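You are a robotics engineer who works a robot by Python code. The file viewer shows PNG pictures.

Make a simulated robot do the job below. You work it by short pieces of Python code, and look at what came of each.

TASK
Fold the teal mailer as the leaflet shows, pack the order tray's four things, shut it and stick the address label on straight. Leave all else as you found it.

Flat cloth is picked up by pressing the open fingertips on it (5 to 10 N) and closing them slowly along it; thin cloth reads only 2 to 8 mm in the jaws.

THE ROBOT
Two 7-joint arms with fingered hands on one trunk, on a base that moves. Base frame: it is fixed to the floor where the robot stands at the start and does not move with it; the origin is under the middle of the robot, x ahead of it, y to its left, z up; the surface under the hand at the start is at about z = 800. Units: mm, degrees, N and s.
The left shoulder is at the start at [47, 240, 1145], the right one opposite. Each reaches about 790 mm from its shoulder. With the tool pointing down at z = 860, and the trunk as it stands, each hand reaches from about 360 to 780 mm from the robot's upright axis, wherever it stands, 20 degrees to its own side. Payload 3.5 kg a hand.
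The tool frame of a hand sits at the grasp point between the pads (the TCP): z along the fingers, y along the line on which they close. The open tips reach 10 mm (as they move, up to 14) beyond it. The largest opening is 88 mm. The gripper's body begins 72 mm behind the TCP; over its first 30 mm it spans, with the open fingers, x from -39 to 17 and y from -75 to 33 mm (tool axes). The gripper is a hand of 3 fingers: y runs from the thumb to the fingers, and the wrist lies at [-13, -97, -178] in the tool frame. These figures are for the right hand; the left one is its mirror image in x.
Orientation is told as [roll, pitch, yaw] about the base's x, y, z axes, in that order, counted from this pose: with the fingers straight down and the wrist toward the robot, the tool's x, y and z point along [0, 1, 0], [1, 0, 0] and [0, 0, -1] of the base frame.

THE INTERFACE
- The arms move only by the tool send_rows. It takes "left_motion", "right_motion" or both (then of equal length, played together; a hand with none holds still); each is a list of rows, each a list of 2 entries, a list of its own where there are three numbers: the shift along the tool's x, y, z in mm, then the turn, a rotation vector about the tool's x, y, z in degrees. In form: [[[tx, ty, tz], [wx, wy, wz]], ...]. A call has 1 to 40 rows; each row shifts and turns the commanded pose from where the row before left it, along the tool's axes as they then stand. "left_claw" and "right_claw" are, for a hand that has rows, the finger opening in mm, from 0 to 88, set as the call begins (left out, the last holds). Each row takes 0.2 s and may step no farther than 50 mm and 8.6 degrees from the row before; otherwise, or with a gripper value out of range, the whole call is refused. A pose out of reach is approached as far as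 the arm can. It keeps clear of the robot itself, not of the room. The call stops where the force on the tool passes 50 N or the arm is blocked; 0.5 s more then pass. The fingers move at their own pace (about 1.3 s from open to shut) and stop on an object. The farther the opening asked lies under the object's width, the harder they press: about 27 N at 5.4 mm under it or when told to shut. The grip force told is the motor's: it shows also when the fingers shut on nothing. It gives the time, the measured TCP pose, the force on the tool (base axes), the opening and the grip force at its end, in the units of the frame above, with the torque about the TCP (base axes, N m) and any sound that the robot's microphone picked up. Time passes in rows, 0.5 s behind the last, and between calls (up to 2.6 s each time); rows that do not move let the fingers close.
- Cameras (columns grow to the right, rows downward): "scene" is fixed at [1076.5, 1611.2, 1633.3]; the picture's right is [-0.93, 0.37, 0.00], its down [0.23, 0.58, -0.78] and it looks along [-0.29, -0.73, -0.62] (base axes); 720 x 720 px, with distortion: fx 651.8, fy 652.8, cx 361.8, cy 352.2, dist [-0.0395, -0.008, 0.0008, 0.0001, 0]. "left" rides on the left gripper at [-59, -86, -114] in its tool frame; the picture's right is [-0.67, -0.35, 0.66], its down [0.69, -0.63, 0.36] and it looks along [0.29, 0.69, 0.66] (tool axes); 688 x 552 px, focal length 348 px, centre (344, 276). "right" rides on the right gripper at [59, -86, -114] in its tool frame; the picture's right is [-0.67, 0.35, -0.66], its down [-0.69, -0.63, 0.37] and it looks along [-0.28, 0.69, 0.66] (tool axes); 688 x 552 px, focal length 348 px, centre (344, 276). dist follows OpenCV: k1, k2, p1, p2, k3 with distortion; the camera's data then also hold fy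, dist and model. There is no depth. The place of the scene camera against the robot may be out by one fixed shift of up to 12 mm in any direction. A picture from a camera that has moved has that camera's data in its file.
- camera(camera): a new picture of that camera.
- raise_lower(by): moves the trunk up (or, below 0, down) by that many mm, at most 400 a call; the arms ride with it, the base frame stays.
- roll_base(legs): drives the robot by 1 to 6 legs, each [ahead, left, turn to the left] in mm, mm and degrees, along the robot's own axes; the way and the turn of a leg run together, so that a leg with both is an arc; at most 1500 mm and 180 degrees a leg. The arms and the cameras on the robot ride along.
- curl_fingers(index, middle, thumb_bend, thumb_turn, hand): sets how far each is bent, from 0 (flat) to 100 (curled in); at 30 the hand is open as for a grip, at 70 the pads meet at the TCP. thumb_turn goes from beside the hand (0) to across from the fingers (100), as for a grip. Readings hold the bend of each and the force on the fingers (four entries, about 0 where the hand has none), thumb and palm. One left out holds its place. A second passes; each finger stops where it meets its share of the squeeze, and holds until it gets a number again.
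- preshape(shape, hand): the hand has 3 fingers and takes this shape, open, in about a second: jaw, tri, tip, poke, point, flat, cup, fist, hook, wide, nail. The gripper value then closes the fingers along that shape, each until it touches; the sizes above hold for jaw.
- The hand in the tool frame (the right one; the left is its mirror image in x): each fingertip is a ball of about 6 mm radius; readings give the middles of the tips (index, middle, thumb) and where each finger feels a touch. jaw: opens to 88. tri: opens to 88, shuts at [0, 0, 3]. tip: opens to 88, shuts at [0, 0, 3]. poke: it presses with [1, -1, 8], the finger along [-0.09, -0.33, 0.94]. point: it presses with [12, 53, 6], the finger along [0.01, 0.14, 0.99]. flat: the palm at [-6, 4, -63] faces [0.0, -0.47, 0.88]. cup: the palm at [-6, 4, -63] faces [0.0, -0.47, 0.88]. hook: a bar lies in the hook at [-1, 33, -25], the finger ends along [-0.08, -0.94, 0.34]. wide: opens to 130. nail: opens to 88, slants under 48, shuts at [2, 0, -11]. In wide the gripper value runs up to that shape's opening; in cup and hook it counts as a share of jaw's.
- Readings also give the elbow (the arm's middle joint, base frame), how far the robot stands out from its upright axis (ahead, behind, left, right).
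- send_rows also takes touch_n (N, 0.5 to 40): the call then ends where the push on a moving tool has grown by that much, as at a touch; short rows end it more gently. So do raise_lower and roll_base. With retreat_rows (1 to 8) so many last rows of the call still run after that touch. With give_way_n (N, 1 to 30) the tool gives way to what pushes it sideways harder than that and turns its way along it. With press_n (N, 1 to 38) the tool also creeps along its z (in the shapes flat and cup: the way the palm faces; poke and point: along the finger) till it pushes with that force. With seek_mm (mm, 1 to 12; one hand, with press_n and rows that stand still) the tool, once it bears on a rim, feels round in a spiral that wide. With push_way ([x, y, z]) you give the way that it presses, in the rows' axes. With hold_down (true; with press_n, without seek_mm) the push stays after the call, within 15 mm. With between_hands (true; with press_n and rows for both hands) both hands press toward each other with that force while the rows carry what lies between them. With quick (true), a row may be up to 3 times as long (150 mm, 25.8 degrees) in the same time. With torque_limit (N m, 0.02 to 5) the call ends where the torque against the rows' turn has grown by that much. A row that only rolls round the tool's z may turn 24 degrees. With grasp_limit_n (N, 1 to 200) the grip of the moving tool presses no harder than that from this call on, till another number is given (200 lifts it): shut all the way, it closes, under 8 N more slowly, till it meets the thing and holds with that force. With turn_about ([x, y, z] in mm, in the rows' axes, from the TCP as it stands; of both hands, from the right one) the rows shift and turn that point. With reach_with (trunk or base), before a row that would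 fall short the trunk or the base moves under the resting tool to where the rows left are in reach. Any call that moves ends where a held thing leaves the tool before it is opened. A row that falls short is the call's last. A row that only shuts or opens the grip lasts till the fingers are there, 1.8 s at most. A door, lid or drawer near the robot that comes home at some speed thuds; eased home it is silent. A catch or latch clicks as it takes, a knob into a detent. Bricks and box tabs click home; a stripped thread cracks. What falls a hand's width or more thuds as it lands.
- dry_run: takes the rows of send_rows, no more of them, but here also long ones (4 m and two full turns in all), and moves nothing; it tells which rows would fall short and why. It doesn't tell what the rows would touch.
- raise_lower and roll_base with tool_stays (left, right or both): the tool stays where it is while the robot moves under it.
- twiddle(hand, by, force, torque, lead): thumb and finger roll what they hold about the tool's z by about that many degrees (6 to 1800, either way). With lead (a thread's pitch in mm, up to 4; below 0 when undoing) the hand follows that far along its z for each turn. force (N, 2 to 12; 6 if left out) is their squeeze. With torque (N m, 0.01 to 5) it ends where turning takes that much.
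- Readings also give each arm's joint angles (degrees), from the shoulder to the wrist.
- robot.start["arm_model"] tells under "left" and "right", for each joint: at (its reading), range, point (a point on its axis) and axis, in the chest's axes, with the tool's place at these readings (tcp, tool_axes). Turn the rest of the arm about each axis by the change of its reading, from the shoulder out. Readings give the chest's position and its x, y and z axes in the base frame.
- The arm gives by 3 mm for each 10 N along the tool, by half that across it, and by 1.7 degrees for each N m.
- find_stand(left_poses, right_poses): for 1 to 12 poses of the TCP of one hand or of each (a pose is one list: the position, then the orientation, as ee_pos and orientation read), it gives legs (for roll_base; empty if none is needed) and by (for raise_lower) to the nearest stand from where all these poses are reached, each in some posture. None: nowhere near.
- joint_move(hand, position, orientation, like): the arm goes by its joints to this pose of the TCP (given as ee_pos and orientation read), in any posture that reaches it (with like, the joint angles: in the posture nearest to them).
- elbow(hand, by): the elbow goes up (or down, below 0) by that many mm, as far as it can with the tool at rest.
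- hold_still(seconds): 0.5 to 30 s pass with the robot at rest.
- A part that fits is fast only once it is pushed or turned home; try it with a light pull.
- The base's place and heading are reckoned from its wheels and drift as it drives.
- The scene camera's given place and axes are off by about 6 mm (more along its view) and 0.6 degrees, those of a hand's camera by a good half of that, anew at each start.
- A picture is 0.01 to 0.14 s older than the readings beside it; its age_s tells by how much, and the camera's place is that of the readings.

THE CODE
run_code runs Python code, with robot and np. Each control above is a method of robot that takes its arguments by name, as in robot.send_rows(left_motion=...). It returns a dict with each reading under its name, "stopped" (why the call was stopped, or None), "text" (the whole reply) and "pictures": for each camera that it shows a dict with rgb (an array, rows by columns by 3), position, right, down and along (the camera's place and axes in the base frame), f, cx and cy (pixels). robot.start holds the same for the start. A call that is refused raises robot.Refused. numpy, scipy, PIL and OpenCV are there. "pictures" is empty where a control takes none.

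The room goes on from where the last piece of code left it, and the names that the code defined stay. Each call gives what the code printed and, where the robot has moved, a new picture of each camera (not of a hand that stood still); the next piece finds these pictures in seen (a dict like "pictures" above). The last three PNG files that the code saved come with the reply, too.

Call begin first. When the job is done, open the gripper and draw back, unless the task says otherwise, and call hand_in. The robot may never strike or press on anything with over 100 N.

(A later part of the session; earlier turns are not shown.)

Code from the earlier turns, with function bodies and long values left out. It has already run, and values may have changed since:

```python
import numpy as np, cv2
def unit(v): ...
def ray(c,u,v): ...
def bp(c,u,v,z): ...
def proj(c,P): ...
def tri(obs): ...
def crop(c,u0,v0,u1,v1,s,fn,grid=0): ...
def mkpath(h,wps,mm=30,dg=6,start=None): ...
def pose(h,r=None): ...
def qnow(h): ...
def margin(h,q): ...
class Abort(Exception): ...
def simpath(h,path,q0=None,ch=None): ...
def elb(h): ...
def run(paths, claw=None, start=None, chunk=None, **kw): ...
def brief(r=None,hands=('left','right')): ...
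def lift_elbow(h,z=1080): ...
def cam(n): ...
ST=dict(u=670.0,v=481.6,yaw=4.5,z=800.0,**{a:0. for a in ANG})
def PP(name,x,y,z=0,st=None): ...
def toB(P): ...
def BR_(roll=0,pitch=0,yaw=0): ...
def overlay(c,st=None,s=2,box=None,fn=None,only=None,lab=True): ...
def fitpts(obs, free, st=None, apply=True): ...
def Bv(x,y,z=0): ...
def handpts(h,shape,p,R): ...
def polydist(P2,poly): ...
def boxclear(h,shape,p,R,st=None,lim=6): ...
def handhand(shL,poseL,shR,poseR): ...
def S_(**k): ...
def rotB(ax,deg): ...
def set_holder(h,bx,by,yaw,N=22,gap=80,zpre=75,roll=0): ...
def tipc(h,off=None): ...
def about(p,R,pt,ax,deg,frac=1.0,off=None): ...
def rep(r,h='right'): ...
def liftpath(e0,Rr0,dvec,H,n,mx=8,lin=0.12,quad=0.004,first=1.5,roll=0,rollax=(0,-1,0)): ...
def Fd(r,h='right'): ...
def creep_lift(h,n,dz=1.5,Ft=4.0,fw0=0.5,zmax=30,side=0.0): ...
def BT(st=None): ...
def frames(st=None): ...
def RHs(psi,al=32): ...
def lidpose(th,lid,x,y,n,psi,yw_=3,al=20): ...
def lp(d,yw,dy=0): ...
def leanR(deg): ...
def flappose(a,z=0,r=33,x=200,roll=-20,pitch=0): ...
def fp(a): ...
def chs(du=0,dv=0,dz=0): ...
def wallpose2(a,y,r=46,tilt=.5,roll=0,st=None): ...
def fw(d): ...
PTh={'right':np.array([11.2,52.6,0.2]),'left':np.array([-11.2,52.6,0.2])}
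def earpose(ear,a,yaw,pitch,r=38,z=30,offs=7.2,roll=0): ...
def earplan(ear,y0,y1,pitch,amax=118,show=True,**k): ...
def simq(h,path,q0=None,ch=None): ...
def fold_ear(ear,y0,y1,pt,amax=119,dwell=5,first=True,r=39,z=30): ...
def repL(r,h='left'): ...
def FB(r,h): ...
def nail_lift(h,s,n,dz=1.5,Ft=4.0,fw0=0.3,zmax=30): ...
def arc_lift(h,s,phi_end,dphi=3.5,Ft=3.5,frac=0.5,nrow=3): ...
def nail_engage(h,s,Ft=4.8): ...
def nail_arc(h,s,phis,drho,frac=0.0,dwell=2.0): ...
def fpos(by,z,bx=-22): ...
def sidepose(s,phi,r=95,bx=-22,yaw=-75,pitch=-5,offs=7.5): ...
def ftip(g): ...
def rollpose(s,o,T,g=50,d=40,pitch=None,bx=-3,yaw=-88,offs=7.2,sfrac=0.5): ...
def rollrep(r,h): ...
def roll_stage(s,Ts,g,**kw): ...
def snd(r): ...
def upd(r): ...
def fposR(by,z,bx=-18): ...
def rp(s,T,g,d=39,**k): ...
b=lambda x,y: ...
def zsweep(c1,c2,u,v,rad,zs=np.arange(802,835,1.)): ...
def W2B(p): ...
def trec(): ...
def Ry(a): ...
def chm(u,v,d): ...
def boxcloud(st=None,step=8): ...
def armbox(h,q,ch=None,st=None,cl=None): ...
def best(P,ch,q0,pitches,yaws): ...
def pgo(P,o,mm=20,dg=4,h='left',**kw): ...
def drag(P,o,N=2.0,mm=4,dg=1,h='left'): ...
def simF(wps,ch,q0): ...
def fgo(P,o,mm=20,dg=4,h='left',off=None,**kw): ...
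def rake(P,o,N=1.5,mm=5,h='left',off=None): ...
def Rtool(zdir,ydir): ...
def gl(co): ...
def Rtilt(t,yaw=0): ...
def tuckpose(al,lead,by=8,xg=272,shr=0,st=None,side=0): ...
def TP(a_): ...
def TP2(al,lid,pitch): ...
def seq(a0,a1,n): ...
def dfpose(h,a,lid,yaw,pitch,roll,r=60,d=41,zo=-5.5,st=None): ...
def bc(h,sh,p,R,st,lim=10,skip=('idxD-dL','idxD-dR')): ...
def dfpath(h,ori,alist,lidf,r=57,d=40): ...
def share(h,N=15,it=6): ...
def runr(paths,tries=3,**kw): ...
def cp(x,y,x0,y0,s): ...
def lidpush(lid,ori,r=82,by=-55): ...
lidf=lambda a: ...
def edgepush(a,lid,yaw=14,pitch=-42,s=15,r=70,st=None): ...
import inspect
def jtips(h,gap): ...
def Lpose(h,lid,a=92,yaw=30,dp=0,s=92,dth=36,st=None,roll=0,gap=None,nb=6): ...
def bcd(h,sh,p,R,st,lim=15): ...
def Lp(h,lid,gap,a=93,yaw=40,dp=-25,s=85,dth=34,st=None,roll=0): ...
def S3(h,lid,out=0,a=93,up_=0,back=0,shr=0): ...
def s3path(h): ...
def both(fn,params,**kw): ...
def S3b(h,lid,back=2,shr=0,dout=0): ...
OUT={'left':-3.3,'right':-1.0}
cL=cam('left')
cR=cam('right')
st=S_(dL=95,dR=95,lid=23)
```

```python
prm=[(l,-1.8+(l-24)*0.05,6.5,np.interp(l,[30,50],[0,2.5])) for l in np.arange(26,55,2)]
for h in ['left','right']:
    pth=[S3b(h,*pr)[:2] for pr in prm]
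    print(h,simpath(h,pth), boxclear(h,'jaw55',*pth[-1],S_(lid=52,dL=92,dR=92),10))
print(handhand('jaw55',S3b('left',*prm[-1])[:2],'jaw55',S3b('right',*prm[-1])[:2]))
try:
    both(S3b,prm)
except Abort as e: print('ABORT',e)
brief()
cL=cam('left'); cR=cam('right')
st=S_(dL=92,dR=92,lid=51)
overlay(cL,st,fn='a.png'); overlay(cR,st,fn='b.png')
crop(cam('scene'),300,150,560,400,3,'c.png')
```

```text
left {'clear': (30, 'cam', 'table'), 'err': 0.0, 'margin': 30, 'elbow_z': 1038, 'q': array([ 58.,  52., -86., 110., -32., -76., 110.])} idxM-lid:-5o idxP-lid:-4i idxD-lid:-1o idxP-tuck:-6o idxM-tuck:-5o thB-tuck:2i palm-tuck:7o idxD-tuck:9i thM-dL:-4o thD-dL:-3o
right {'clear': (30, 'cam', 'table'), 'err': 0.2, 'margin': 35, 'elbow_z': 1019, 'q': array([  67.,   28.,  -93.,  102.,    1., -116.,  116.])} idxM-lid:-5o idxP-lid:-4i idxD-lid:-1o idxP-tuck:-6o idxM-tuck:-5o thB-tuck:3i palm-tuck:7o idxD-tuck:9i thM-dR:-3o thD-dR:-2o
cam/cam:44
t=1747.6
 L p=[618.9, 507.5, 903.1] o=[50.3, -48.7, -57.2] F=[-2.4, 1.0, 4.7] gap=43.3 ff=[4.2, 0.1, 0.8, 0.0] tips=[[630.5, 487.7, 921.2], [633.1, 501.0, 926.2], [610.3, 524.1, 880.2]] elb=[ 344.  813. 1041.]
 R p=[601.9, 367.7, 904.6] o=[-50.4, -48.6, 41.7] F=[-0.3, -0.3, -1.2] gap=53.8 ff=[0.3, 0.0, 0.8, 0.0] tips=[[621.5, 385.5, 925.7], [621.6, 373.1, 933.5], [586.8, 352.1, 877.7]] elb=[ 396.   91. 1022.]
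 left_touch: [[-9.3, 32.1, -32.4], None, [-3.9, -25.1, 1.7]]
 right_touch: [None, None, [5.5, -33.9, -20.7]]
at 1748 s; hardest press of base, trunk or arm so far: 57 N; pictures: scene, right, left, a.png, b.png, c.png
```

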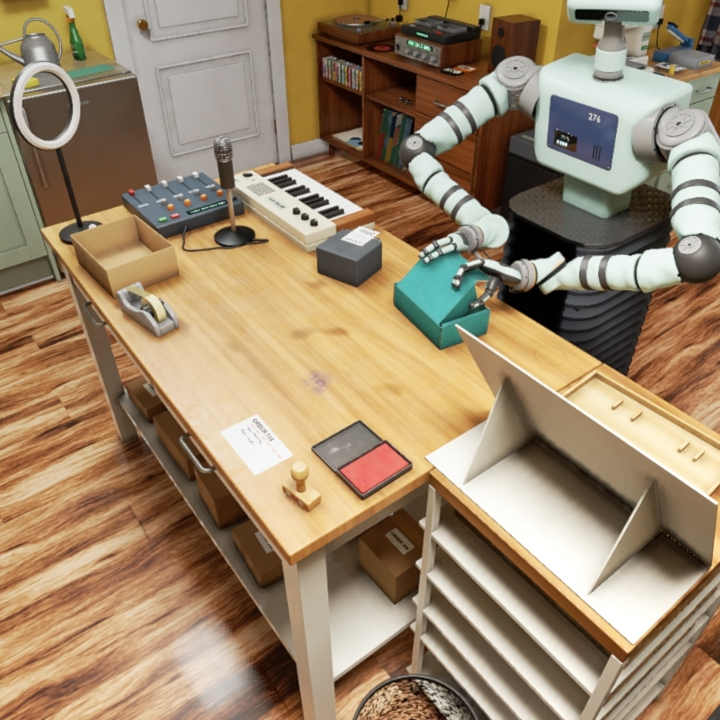

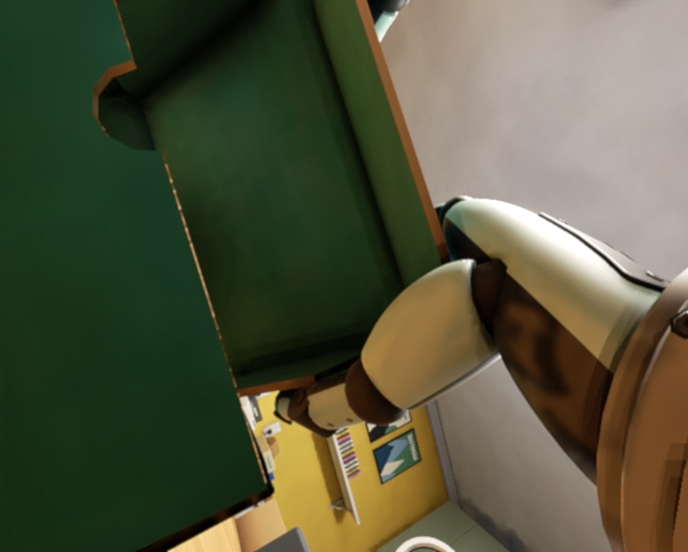

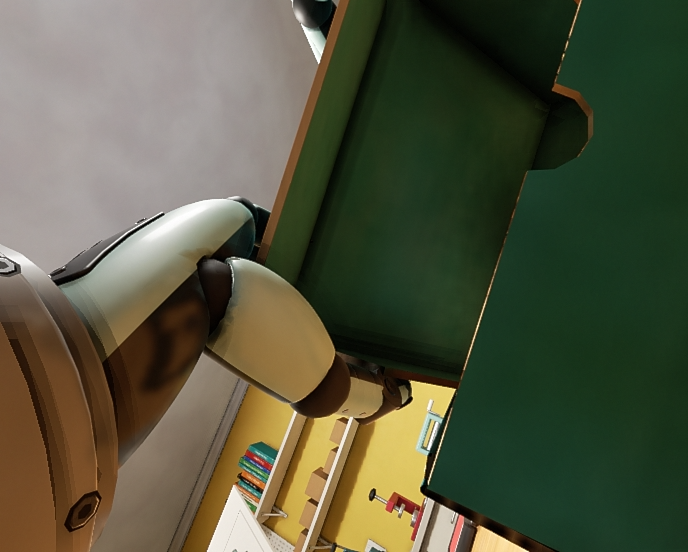

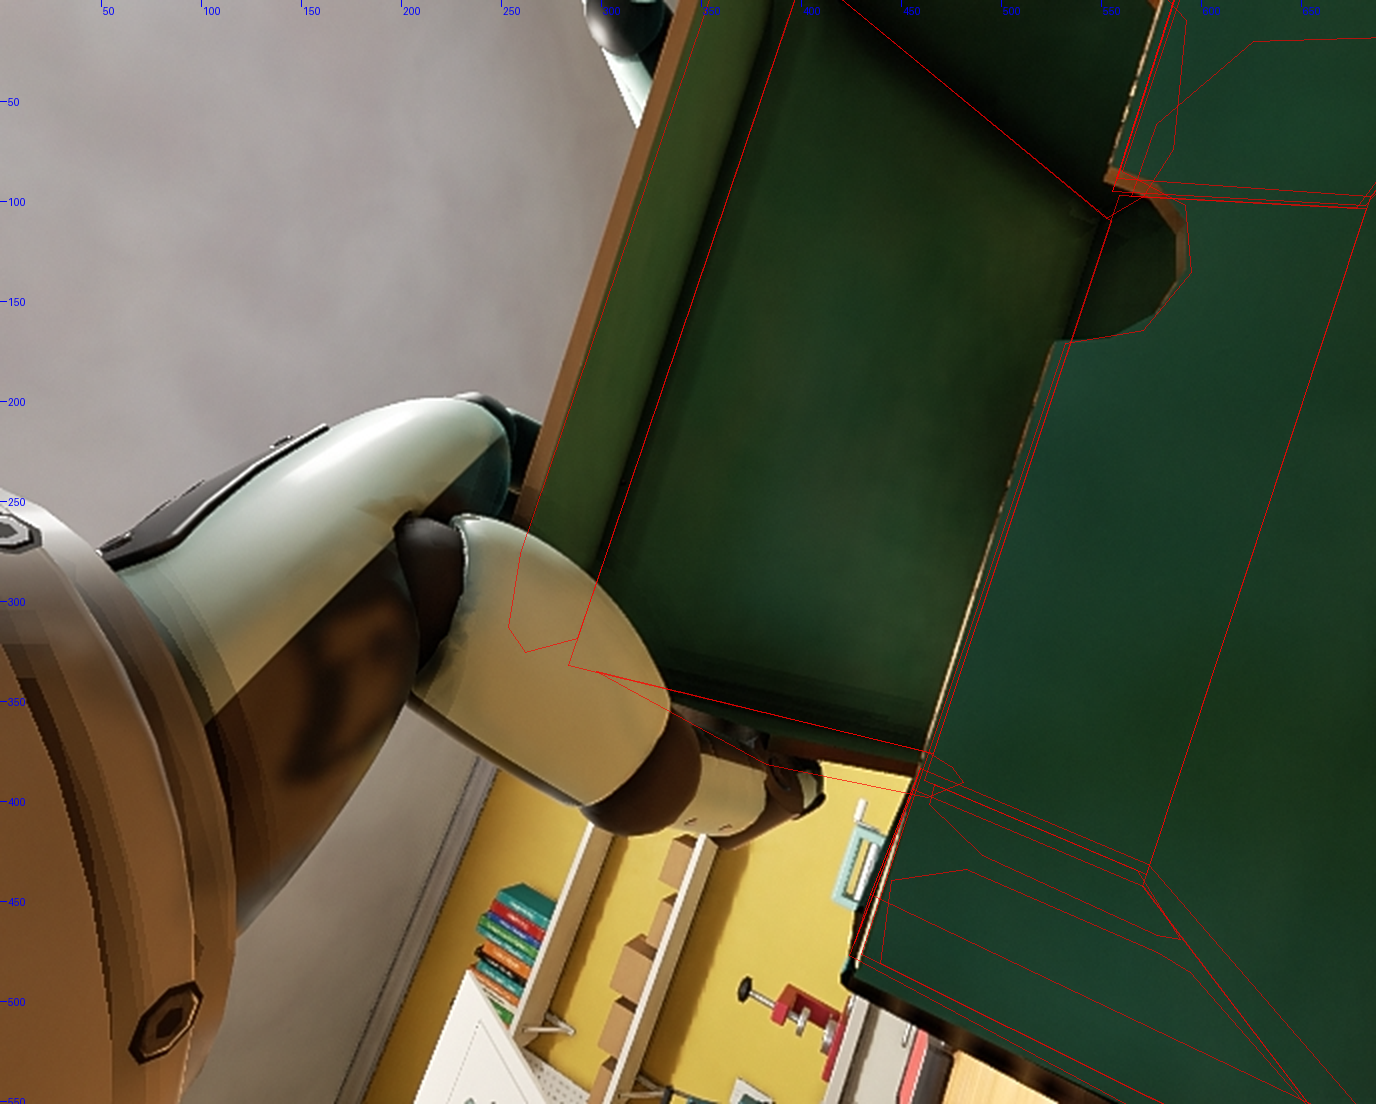

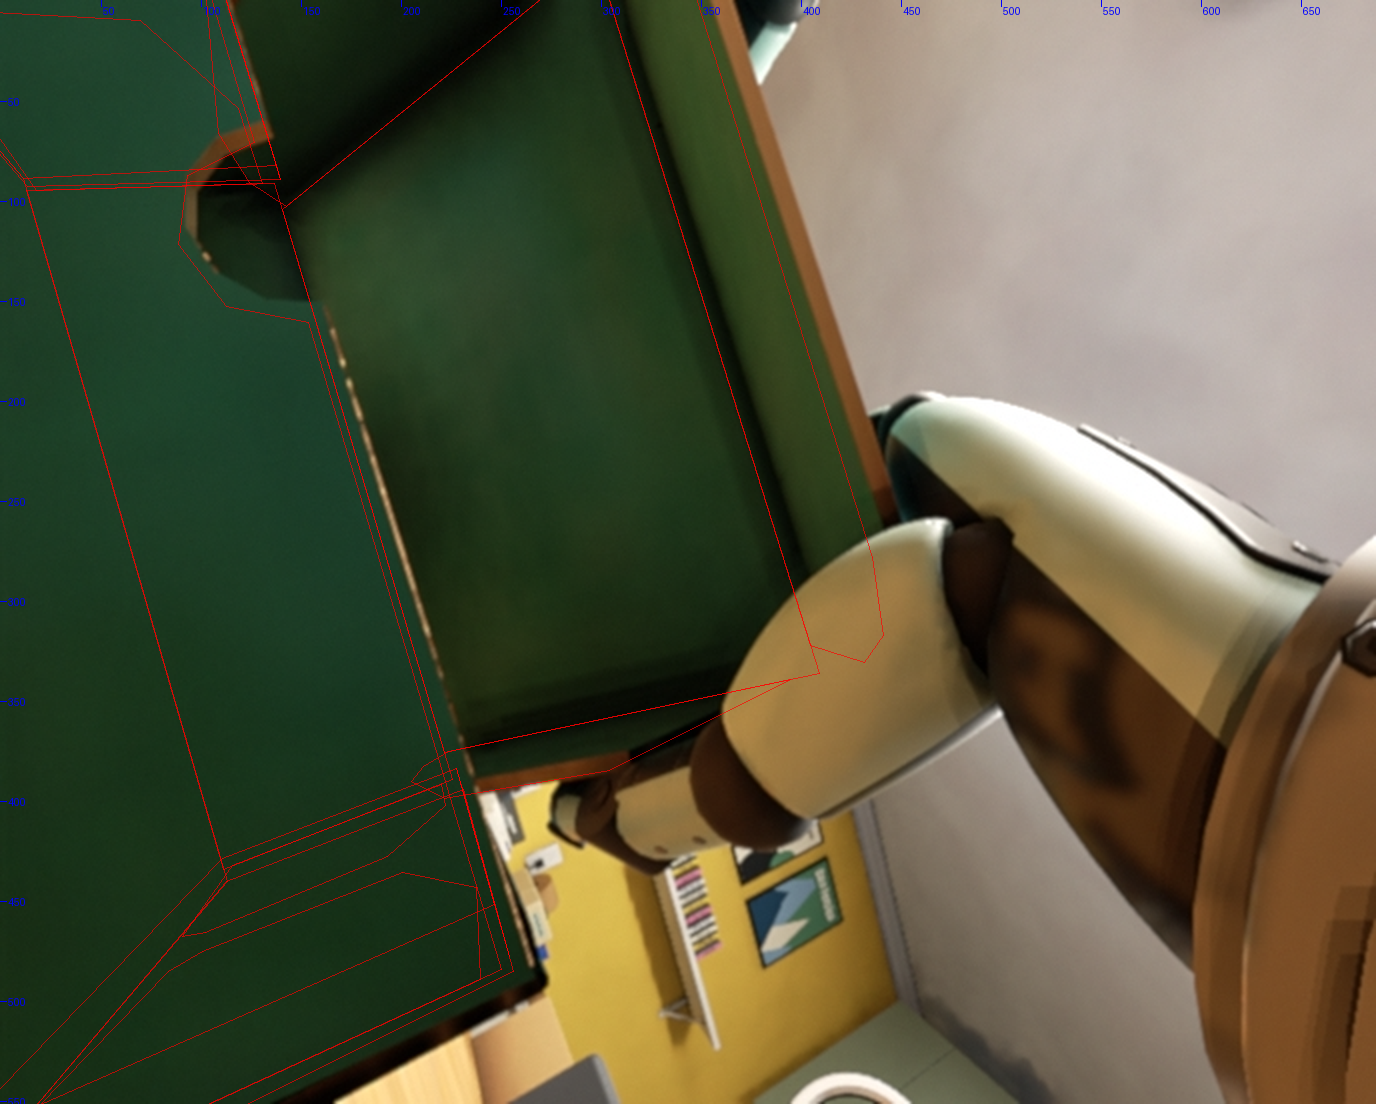

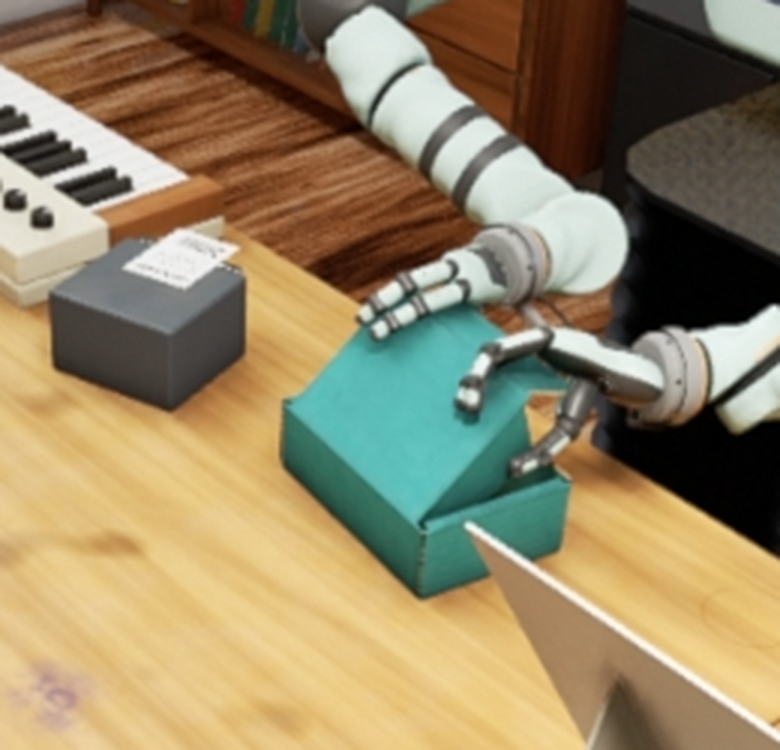

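```python
ST.update(lid=49.5,dL=90,dR=89,u=619.8,v=437.8); cl=boxcloud(ST)
def lidtop(lid,ori=(0,-22,12),s=92,by=-22,off=0,h='right',st=None):
    st=dict(st or ST); st['lid']=lid
    P=PP('lid',117.5+s,by,-5.5-off,st); R=BR_(*ori); return P-R@PTh[h],R,st
pR,RR=pose('right'); PLn=pose('left')
p2,R2,_=lidtop(49.5,off=40,by=-60)
wps=[(pR+Bv(0,-15,1),RR),(pR+Bv(0,-50,6),RR),(pR+Bv(0,-70,45),RR),(p2+Bv(0,-30,15),R2)]
pth=mkpath('right',wps,mm=15)
print(simpath('right',pth))
for a,b_ in pth: print(np.round(a),bc('right','jaw55',a,b_,ST,30,skip=()),handhand('jaw45',PLn,'jaw55',(a,b_)))
for off,by in [(40,-60),(15,-35),(0,-22)]:
    p,R,_=lidtop(49.5,off=off,by=by); print(boxclear('right','point',p,R,ST,20),handhand('jaw45',PLn,'point',(p,R)))
for l in [60,70,78]:
    p,R,st=lidtop(l); print(l,boxclear('right','point',p,R,st,20))
```

```text
{'clear': (31, 'cam', 'table'), 'err': 0.1, 'margin': 21, 'elbow_z': 1022, 'q': array([  68.,   44.,  -67.,  121.,   46., -104.,  117.])}
[601. 360. 905.] -8.0 cam/cam:55
[600. 353. 906.] -7.0 cam/cam:62
[598. 341. 907.] -8.0 cam/cam:74
[597. 330. 909.] -2.0 cam/cam:86
[595. 318. 911.] 10.0 cam/cam:97
[594. 312. 924.] 21.0 cam/cam:105
[593. 305. 937.] 30 cam/cam:114
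[592. 298. 950.] 30 cam/cam:124
[592. 302. 950.] 30 cam/cam:121
[591. 305. 949.] 30 cam/cam:121
[591. 309. 949.] 30 cam/cam:123
[590. 312. 949.] 30 cam/cam:126
[590. 316. 949.] 30 cam/cam:132
[589. 320. 949.] 30 wrist/cam:133
[589. 323. 949.] 30 wrist/cam:136
[588. 327. 949.] 30 palm/cam:138
[588. 330. 949.] 30 palm/cam:140
thM-lid:20o thM-tuck:20o idxP/thM:103
thD-lid:5o midP-lid:5o midM-lid:6o thM-lid:13i idxD-lid:14o idxM-lid:17o thD-tuck:5o midM-tuck:5o midP-tuck:5o midD-tuck:5o thM-tuck:6o idxM-tuck:18o idxD-tuck:19o midP-dR:19i midM-dR:20i idxP/thM:73
idxD-lid:-1o idxM-lid:2o thD-lid:5i midP-lid:7i midM-lid:7i idxP-lid:10o thD-tuck:-3o midM-tuck:-3o midP-tuck:-3o midD-tuck:-3o thM-tuck:-2o idxM-tuck:3o idxD-tuck:6i idxP-tuck:10o thB-tuck:13o idxP/thD:59
60 idxD-lid:-1o thD-lid:4i idxM-lid:5o midP-lid:6i midM-lid:7i idxP-lid:13o thM-lid:19i thD-tuck:1o midP-tuck:3o midM-tuck:3o thM-tuck:6o midD-tuck:7o idxM-tuck:8o idxD-tuck:8i idxP-tuck:13o
70 idxD-lid:-1o thD-lid:5o idxM-lid:7o midP-lid:7o midM-lid:8o idxP-lid:18o thM-lid:19i thD-tuck:5o midP-tuck:7o midM-tuck:7o idxM-tuck:10i idxD-tuck:11i thM-tuck:13o midD-tuck:15o idxP-tuck:18o
78 idxD-lid:-1o thD-lid:8o idxM-lid:9o midP-lid:9o midM-lid:10o thM-lid:20o thD-tuck:8o midP-tuck:9o midM-tuck:10o idxM-tuck:13i idxD-tuck:13i thM-tuck:17o
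at 1748 s; hardest press of base, trunk or arm so far: 57 N; pictures: none, as the robot has not moved
```

```python
GAP=36
def fmid(h,gap): 
    return np.array([(-2 if h=='right' else 2),gap/2+6.0,3.0])
def thm(gap): return np.array([0,-(gap/2+7),2.2])
def roof(lid,pitch=0,d=9,by=-12,off=0,yaw=0,gap=GAP,h='right',st=None):
    st=dict(st or ST); st['lid']=lid
    P=PP('tuck',232.5+d,by,-6-off,st); R=BR_(0,pitch,yaw); return P-R@fmid(h,gap),R,st
pR,RR=pose('right'); PLn=pose('left')
p2,R2,_=roof(49.5,off=35,by=-45)
wps=[(pR+Bv(0,-15,1),RR),(pR+Bv(0,-50,6),RR),(pR+Bv(0,-70,50),RR),(p2+Bv(0,-25,10),R2),(p2,R2)]
pth=mkpath('right',wps,mm=15)
print(simpath('right',pth))
print([(bc('right','jaw55',a,b_,ST,30,skip=()),handhand('jaw45',PLn,'jaw55',(a,b_))) for a,b_ in pth])
for off,by in [(35,-45),(15,-25),(0,-12)]:
    p,R,_=roof(49.5,off=off,by=by); print(boxclear('right','jaw36',p,R,ST,20),handhand('jaw45',PLn,'jaw36',(p,R)))
for l in [60,70,78]:
    p,R,st=roof(l); print(l,boxclear('right','jaw36',p,R,st,20))
try:
    run({'right':pth[:5]}); brief()
    run({'right':mkpath('right',wps[2:],mm=15)},claw={'right':GAP})
except Abort as e: print('ABORT',e)
brief()
cL=cam('left'); cR=cam('right')
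overlay(cL,ST,fn='a.png'); overlay(cR,ST,fn='b.png')
crop(cam('scene'),300,150,560,400,3,'c.png')
```

```text
{'clear': (31, 'cam', 'table'), 'err': 0.1, 'margin': 2, 'elbow_z': 971, 'q': array([  65.,   13.,  -42.,  105.,   88., -159.,  138.])}
[(-8.0, 'cam/cam:55'), (-7.0, 'cam/cam:62'), (-8.0, 'cam/cam:74'), (-2.0, 'cam/cam:86'), (10.0, 'cam/cam:97'), (18.0, 'cam/cam:103'), (28.0, 'cam/cam:110'), (30, 'cam/cam:117'), (30, 'cam/cam:125'), (30, 'cam/cam:119'), (30, 'cam/cam:117'), (30, 'cam/cam:118'), (30, 'wrist/cam:114'), (30, 'wrist/cam:112'), (30, 'wrist/cam:112'), (30, 'wrist/cam:115'), (30, 'wrist/cam:121'), (30, 'idxP/idxM:121'), (30, 'idxP/idxD:116'), (30, 'idxP/idxD:110'), (30, 'idxP/idxD:104'), (30, 'idxP/idxD:91'), (30, 'idxP/idxD:78')]
 idxP/idxD:75
midD-lid:16o idxD-lid:17o midD-tuck:14o idxD-tuck:15o idxP/idxD:53
midD-lid:4i idxD-lid:5i midM-lid:11o idxM-lid:16o midD-tuck:-1o idxD-tuck:-0o midM-tuck:11o thD-tuck:13o idxM-tuck:14o idxP/idxD:39
60 midD-lid:4i idxD-lid:5i midM-lid:9o idxM-lid:15o midD-tuck:-1o idxD-tuck:-0o midM-tuck:9o idxM-tuck:14o
70 midD-lid:4i idxD-lid:5i midM-lid:7o idxM-lid:14o midD-tuck:-1o idxD-tuck:-0o midM-tuck:7o idxM-tuck:14o
78 midD-lid:3o idxD-lid:5i midM-lid:6o idxM-lid:13o midD-tuck:-1o idxD-tuck:-0o midM-tuck:6o idxM-tuck:13o
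t=1749.0
 L p=[619.1, 507.4, 902.7] o=[50.3, -48.5, -57.1] F=[-1.2, 1.7, 3.7] gap=43.5 ff=[3.4, 0.0, 0.9, 0.0] tips=[[630.7, 487.6, 920.7], [633.3, 500.9, 925.7], [610.4, 524.1, 879.9]] elb=[ 344.  817. 1039.]
 R p=[595.5, 317.4, 910.0] o=[-50.2, -48.4, 41.5] F=[-0.0, 0.2, 0.5] gap=53.5 ff=[0.1, 0.0, 0.0, 0.0] tips=[[615.2, 335.2, 931.0], [615.4, 322.7, 938.8], [580.3, 301.7, 883.2]] elb=[ 388.   44. 1035.]
 left_touch: [[-10.3, 30.8, -31.7], None, [-4.1, -24.8, 1.9]]
t=1754.6
 L p=[620.3, 506.4, 903.3] o=[50.4, -49.0, -57.1] F=[-0.7, 0.5, 2.3] gap=43.5 ff=[2.1, 0.0, 1.3, 0.1] tips=[[631.8, 486.7, 921.5], [634.4, 500.0, 926.5], [611.6, 522.9, 880.4]] elb=[ 343.  813. 1036.]
 R p=[551.6, 405.2, 975.7] o=[0.0, -0.4, -8.1] F=[-0.4, -0.4, 0.0] gap=36.0 ff=[0.1, 0.1, 0.0, 0.0] tips=[[575.8, 406.7, 973.0], [574.0, 393.0, 972.7], [527.1, 409.3, 973.2]] elb=[ 414.  145. 1040.]
 left_touch: [[-10.1, 31.0, -32.8], None, [-3.8, -25.8, 1.2]]
at 1755 s; hardest press of base, trunk or arm so far: 57 N; pictures: scene, right, a.png, b.png, c.png
```

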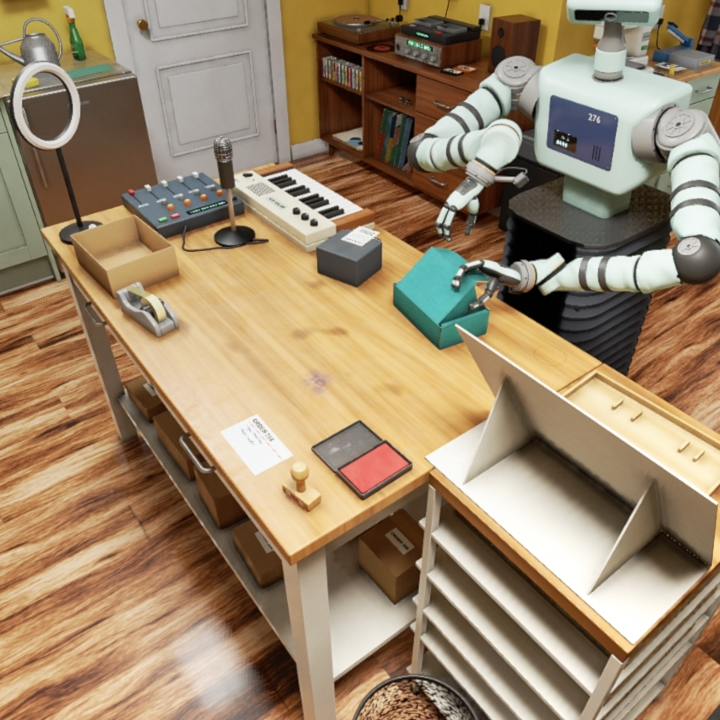

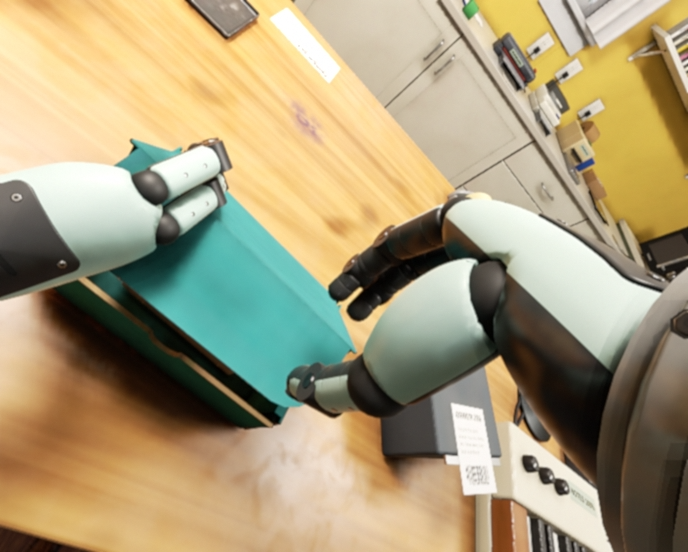

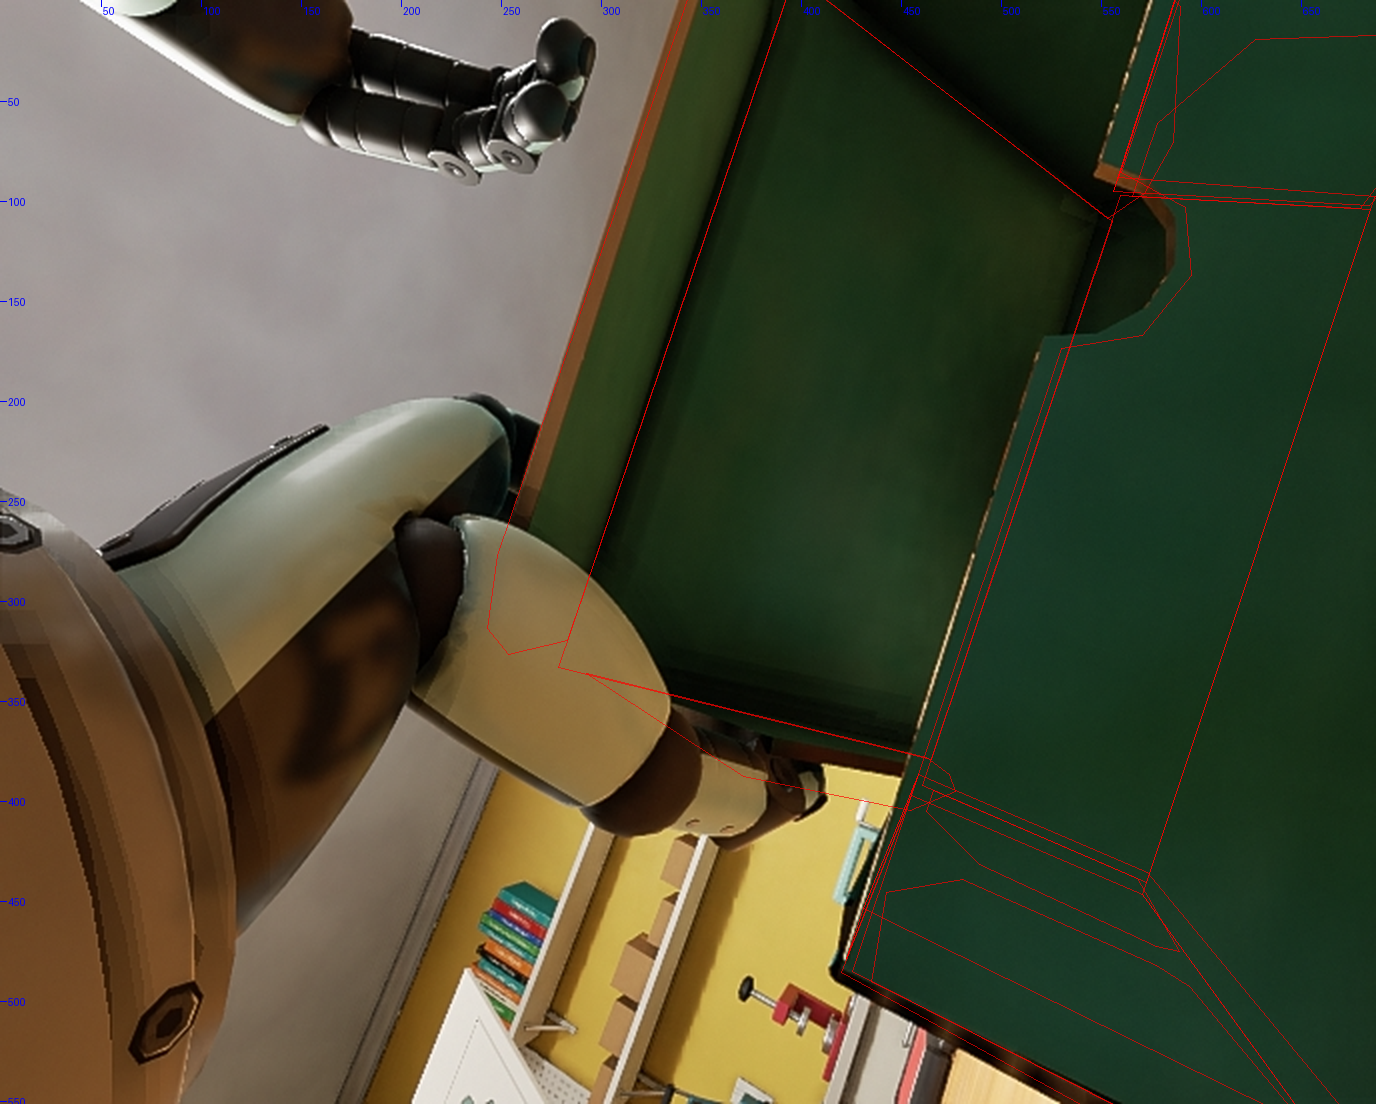

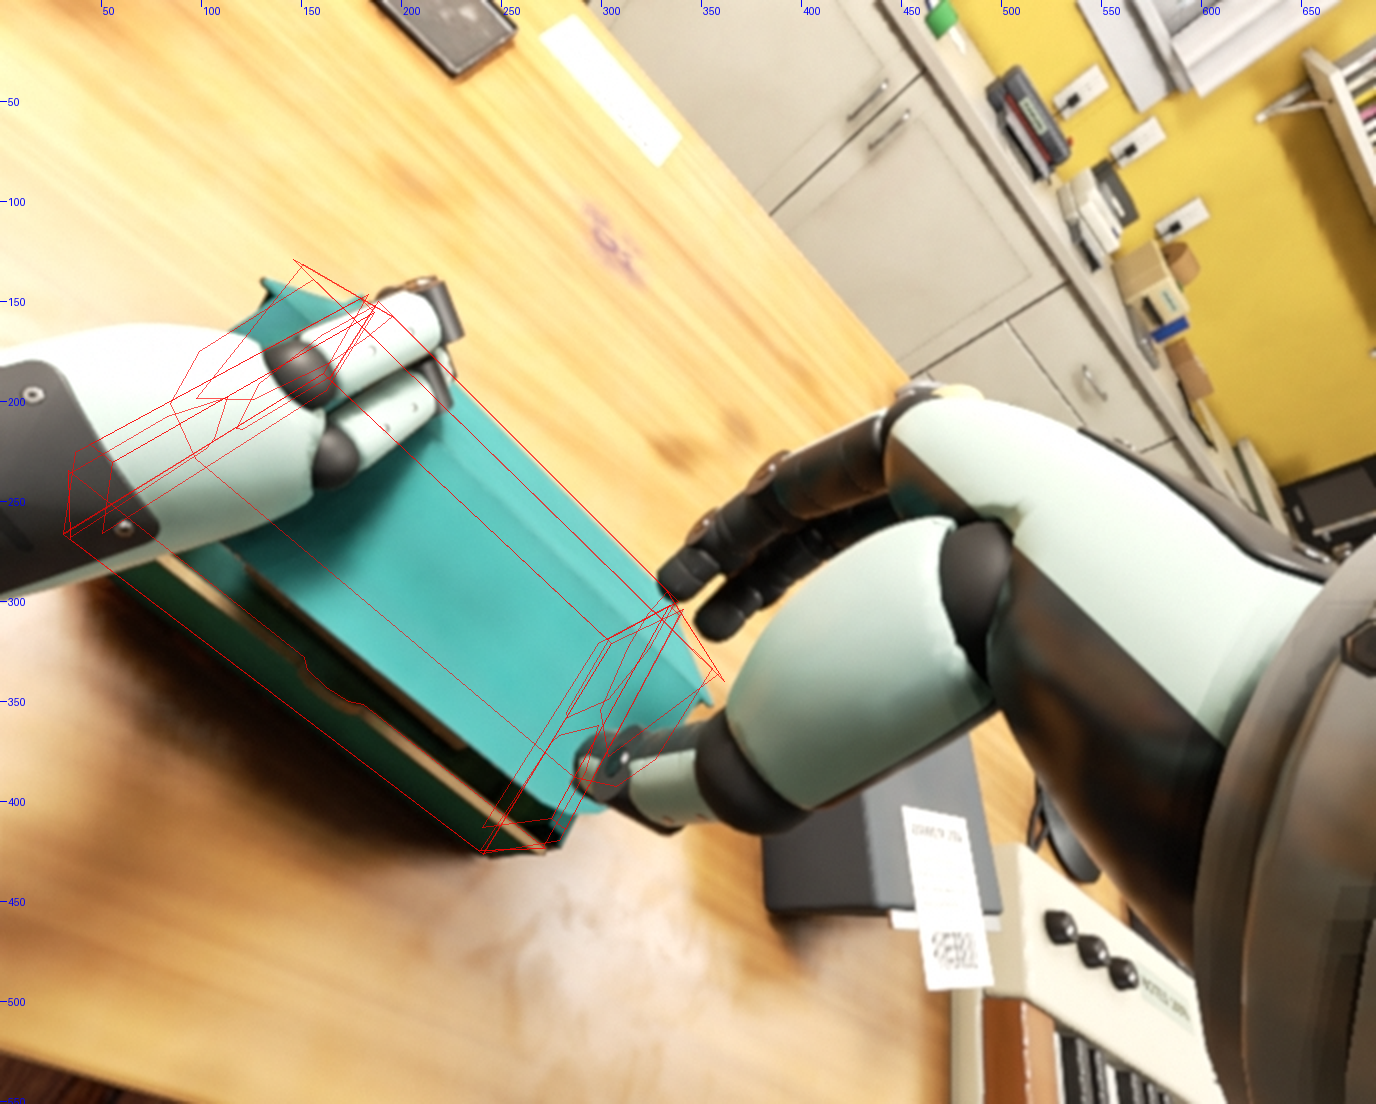

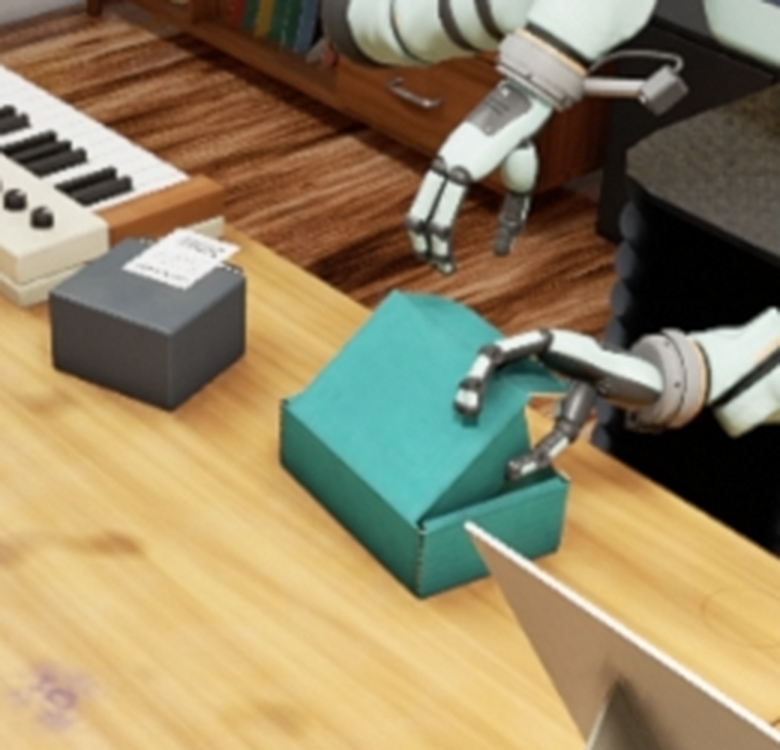

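```python
print(qnow('right').round(),margin('right',qnow('right')), robot.start['arm_model']['right']['range'])
crop(cR,110,120,380,440,4,'a.png')
obs=[(cR,'lid',232.5,84,132,140),(cR,'lid',232.5,-84,356,353),(cR,'base',-60.5,-94,243,427)]
print(fitpts(obs,['lid'],apply=False))
print(fitpts(obs,['lid','u','v'],apply=False))
print(fitpts(obs,['lid','yaw','v'],apply=False))
```

```text
[  70.   19.  -49.  106.   90. -151.  141.] 13.199999999999989 [[-66.0, 170.0], [-23.0, 147.0], [-147.0, 147.0], [2.0, 144.0], [-164.0, 164.0], [-164.0, 164.0], [-172.0, 172.0]]
{'lid': 53.8} res [ 0.  -0.6 -2.7 -2.1 -1.9 -0.4]
{'lid': 53.8}
{'lid': 53.6, 'u': 619.2, 'v': 437.0} res [ 1.3  0.7 -1.6 -1.  -1.4  0.8]
{'lid': 53.6, 'u': 619.2, 'v': 437.0}
{'lid': 53.9, 'yaw': -7.5, 'v': 437.0} res [ 1.1  1.1 -1.5 -1.7 -0.5 -0.3]
{'lid': 53.9, 'yaw': -7.5, 'v': 437.0}
at 1755 s; hardest press of base, trunk or arm so far: 57 N; pictures: a.png
```

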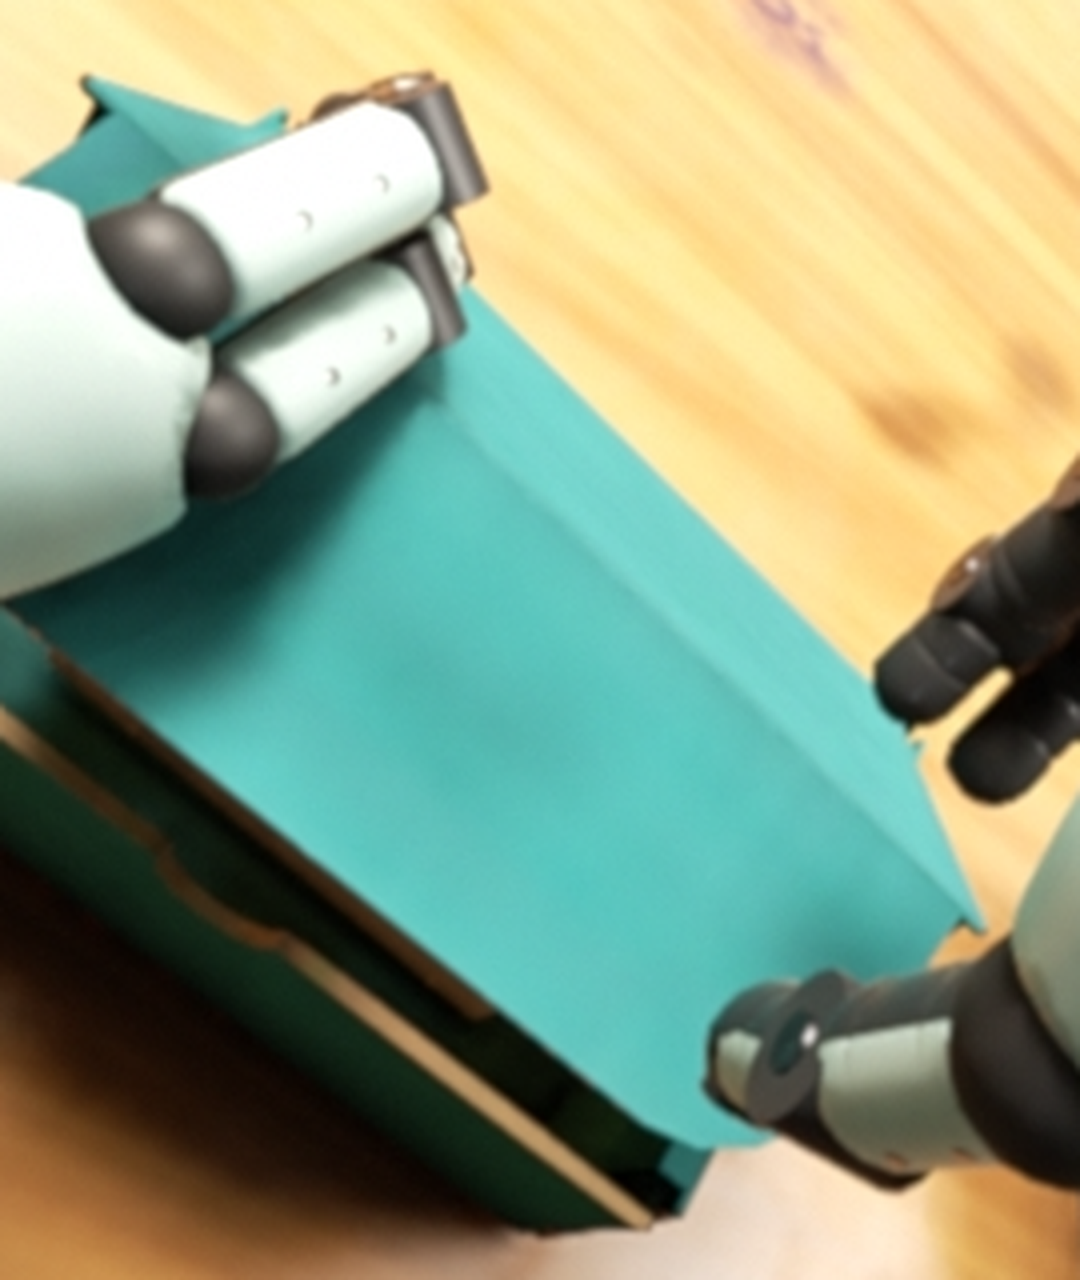

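```python
obs+= [(cR,'tuck',284.5,-59,269,397),(cR,'F',-118.5,11,150,330),(cR,'F',-118.5,-11,180,353)]
print(fitpts(obs,['lid','tuck','u','v'],apply=True)); cl=boxcloud(ST)
overlay(cR,ST,s=3,box=(20,100,400,450),fn='a.png')
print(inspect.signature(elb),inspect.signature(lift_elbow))
upd(robot.elbow(hand='right',by=120)); print(qnow('right').round()); brief()
```

```text
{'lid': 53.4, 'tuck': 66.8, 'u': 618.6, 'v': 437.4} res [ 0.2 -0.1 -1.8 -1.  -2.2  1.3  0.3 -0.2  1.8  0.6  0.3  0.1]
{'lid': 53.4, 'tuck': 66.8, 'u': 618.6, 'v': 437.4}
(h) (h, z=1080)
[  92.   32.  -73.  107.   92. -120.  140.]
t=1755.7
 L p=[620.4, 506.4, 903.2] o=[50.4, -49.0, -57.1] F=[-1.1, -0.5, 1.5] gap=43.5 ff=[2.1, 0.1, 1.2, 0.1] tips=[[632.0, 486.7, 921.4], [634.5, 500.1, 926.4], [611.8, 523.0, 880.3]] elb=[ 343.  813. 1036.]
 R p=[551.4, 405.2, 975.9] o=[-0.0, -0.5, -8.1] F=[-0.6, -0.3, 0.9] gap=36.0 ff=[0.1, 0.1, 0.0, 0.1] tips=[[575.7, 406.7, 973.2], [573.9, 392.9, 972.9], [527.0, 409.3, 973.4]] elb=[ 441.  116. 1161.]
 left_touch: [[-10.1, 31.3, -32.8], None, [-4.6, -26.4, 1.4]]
at 1756 s; hardest press of base, trunk or arm so far: 57 N; pictures: scene, a.png
```

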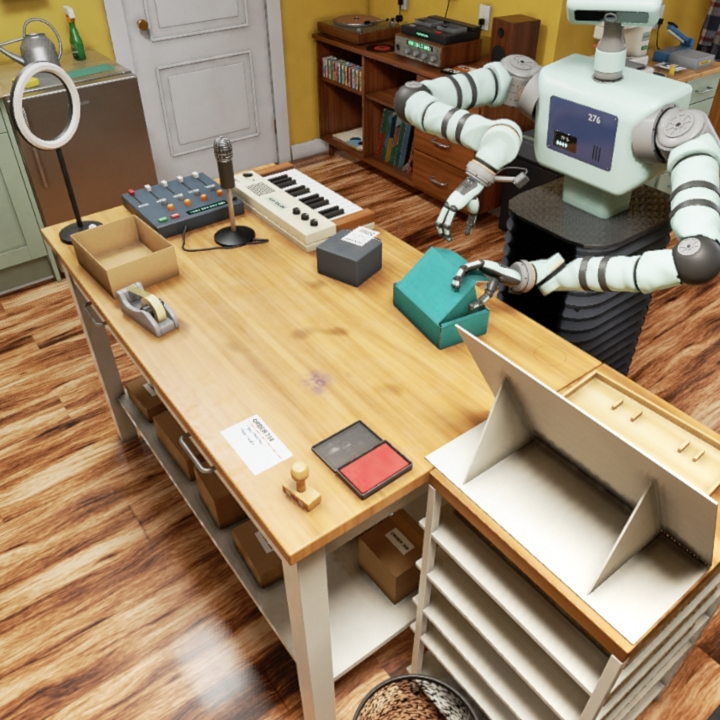

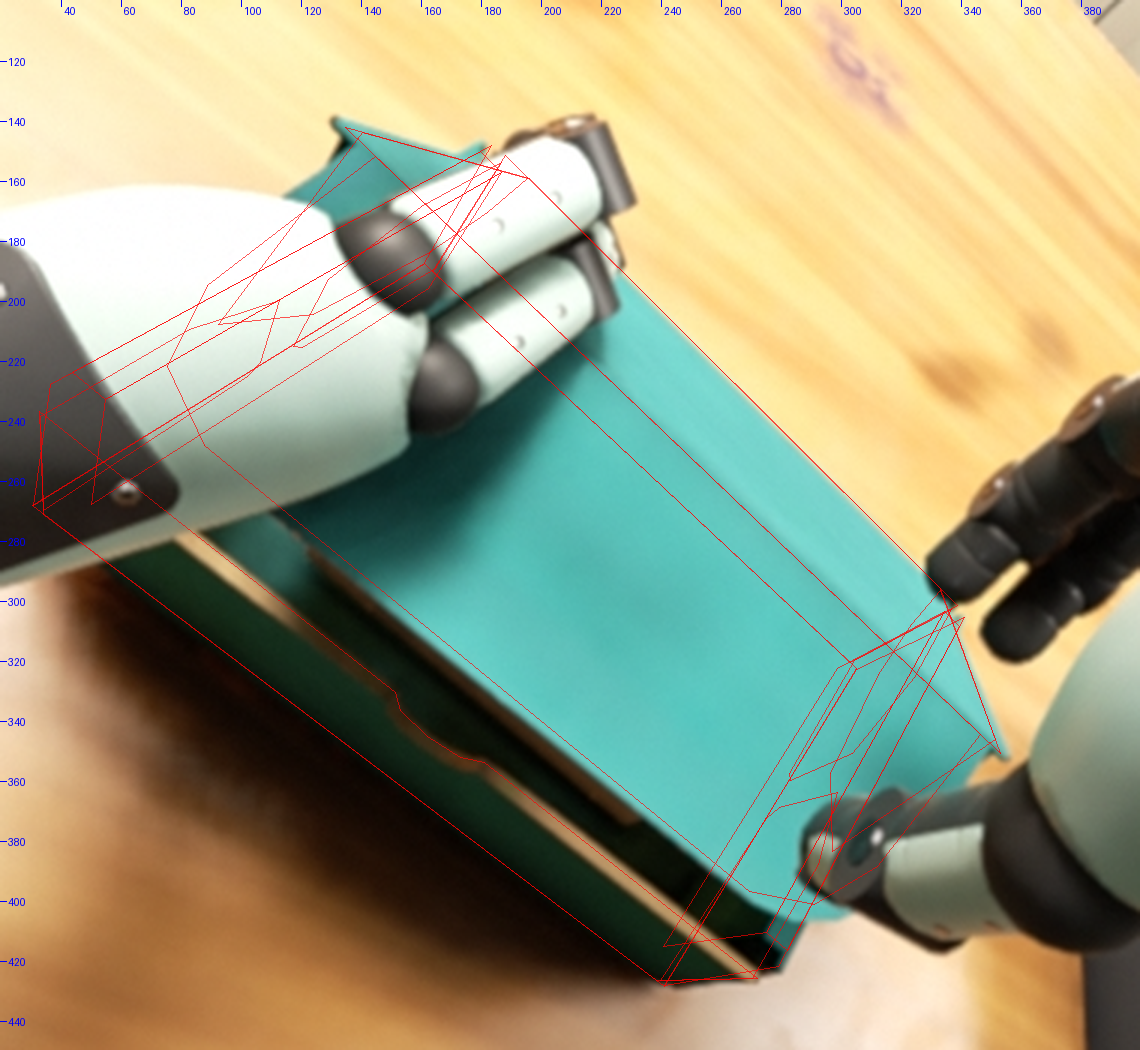

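```python
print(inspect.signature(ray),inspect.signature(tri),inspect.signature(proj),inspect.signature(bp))
def xzline(c,px):
    out=ray(c,*px) if len(inspect.signature(ray).parameters)==3 else ray(c,px)
    d=out[1] if isinstance(out,tuple) else out
    o=toB(np.array(c['position'])); d=toB(np.array(c['position'])+d*100)-o
    return o[[0,2]],unit(d[[0,2]])
def xzint(l1,l2):
    t=np.linalg.solve(np.c_[l1[1],-l2[1]],l2[0]-l1[0]); return l1[0]+t[0]*l1[1]
cL=cam('left'); cR=cam('right')
crop(cL,230,0,480,280,4,'a.png')
for nm,pn,x in [('crease','lid',232.5),('tip','tuck',284.5),('hinge','lid',117.5),('Ftop','F',-118.5)]:
    print(nm,toB(PP(pn,x,0,0))[[0,2]].round(1))
print(xzint(xzline(cL,(300,110)),xzline(cR,(200,342.5))), xzint(xzline(cL,(277,190)),xzline(cR,(125,282))))
print(xzline(cR,(356,353)),xzline(cL,(345,110)))
```

```text
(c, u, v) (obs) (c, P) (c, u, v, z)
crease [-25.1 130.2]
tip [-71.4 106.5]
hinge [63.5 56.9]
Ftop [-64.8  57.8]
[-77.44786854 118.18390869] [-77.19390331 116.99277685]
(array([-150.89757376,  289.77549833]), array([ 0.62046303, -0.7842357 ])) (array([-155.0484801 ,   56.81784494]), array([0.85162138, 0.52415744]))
at 1756 s; hardest press of base, trunk or arm so far: 57 N; pictures: a.png
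```

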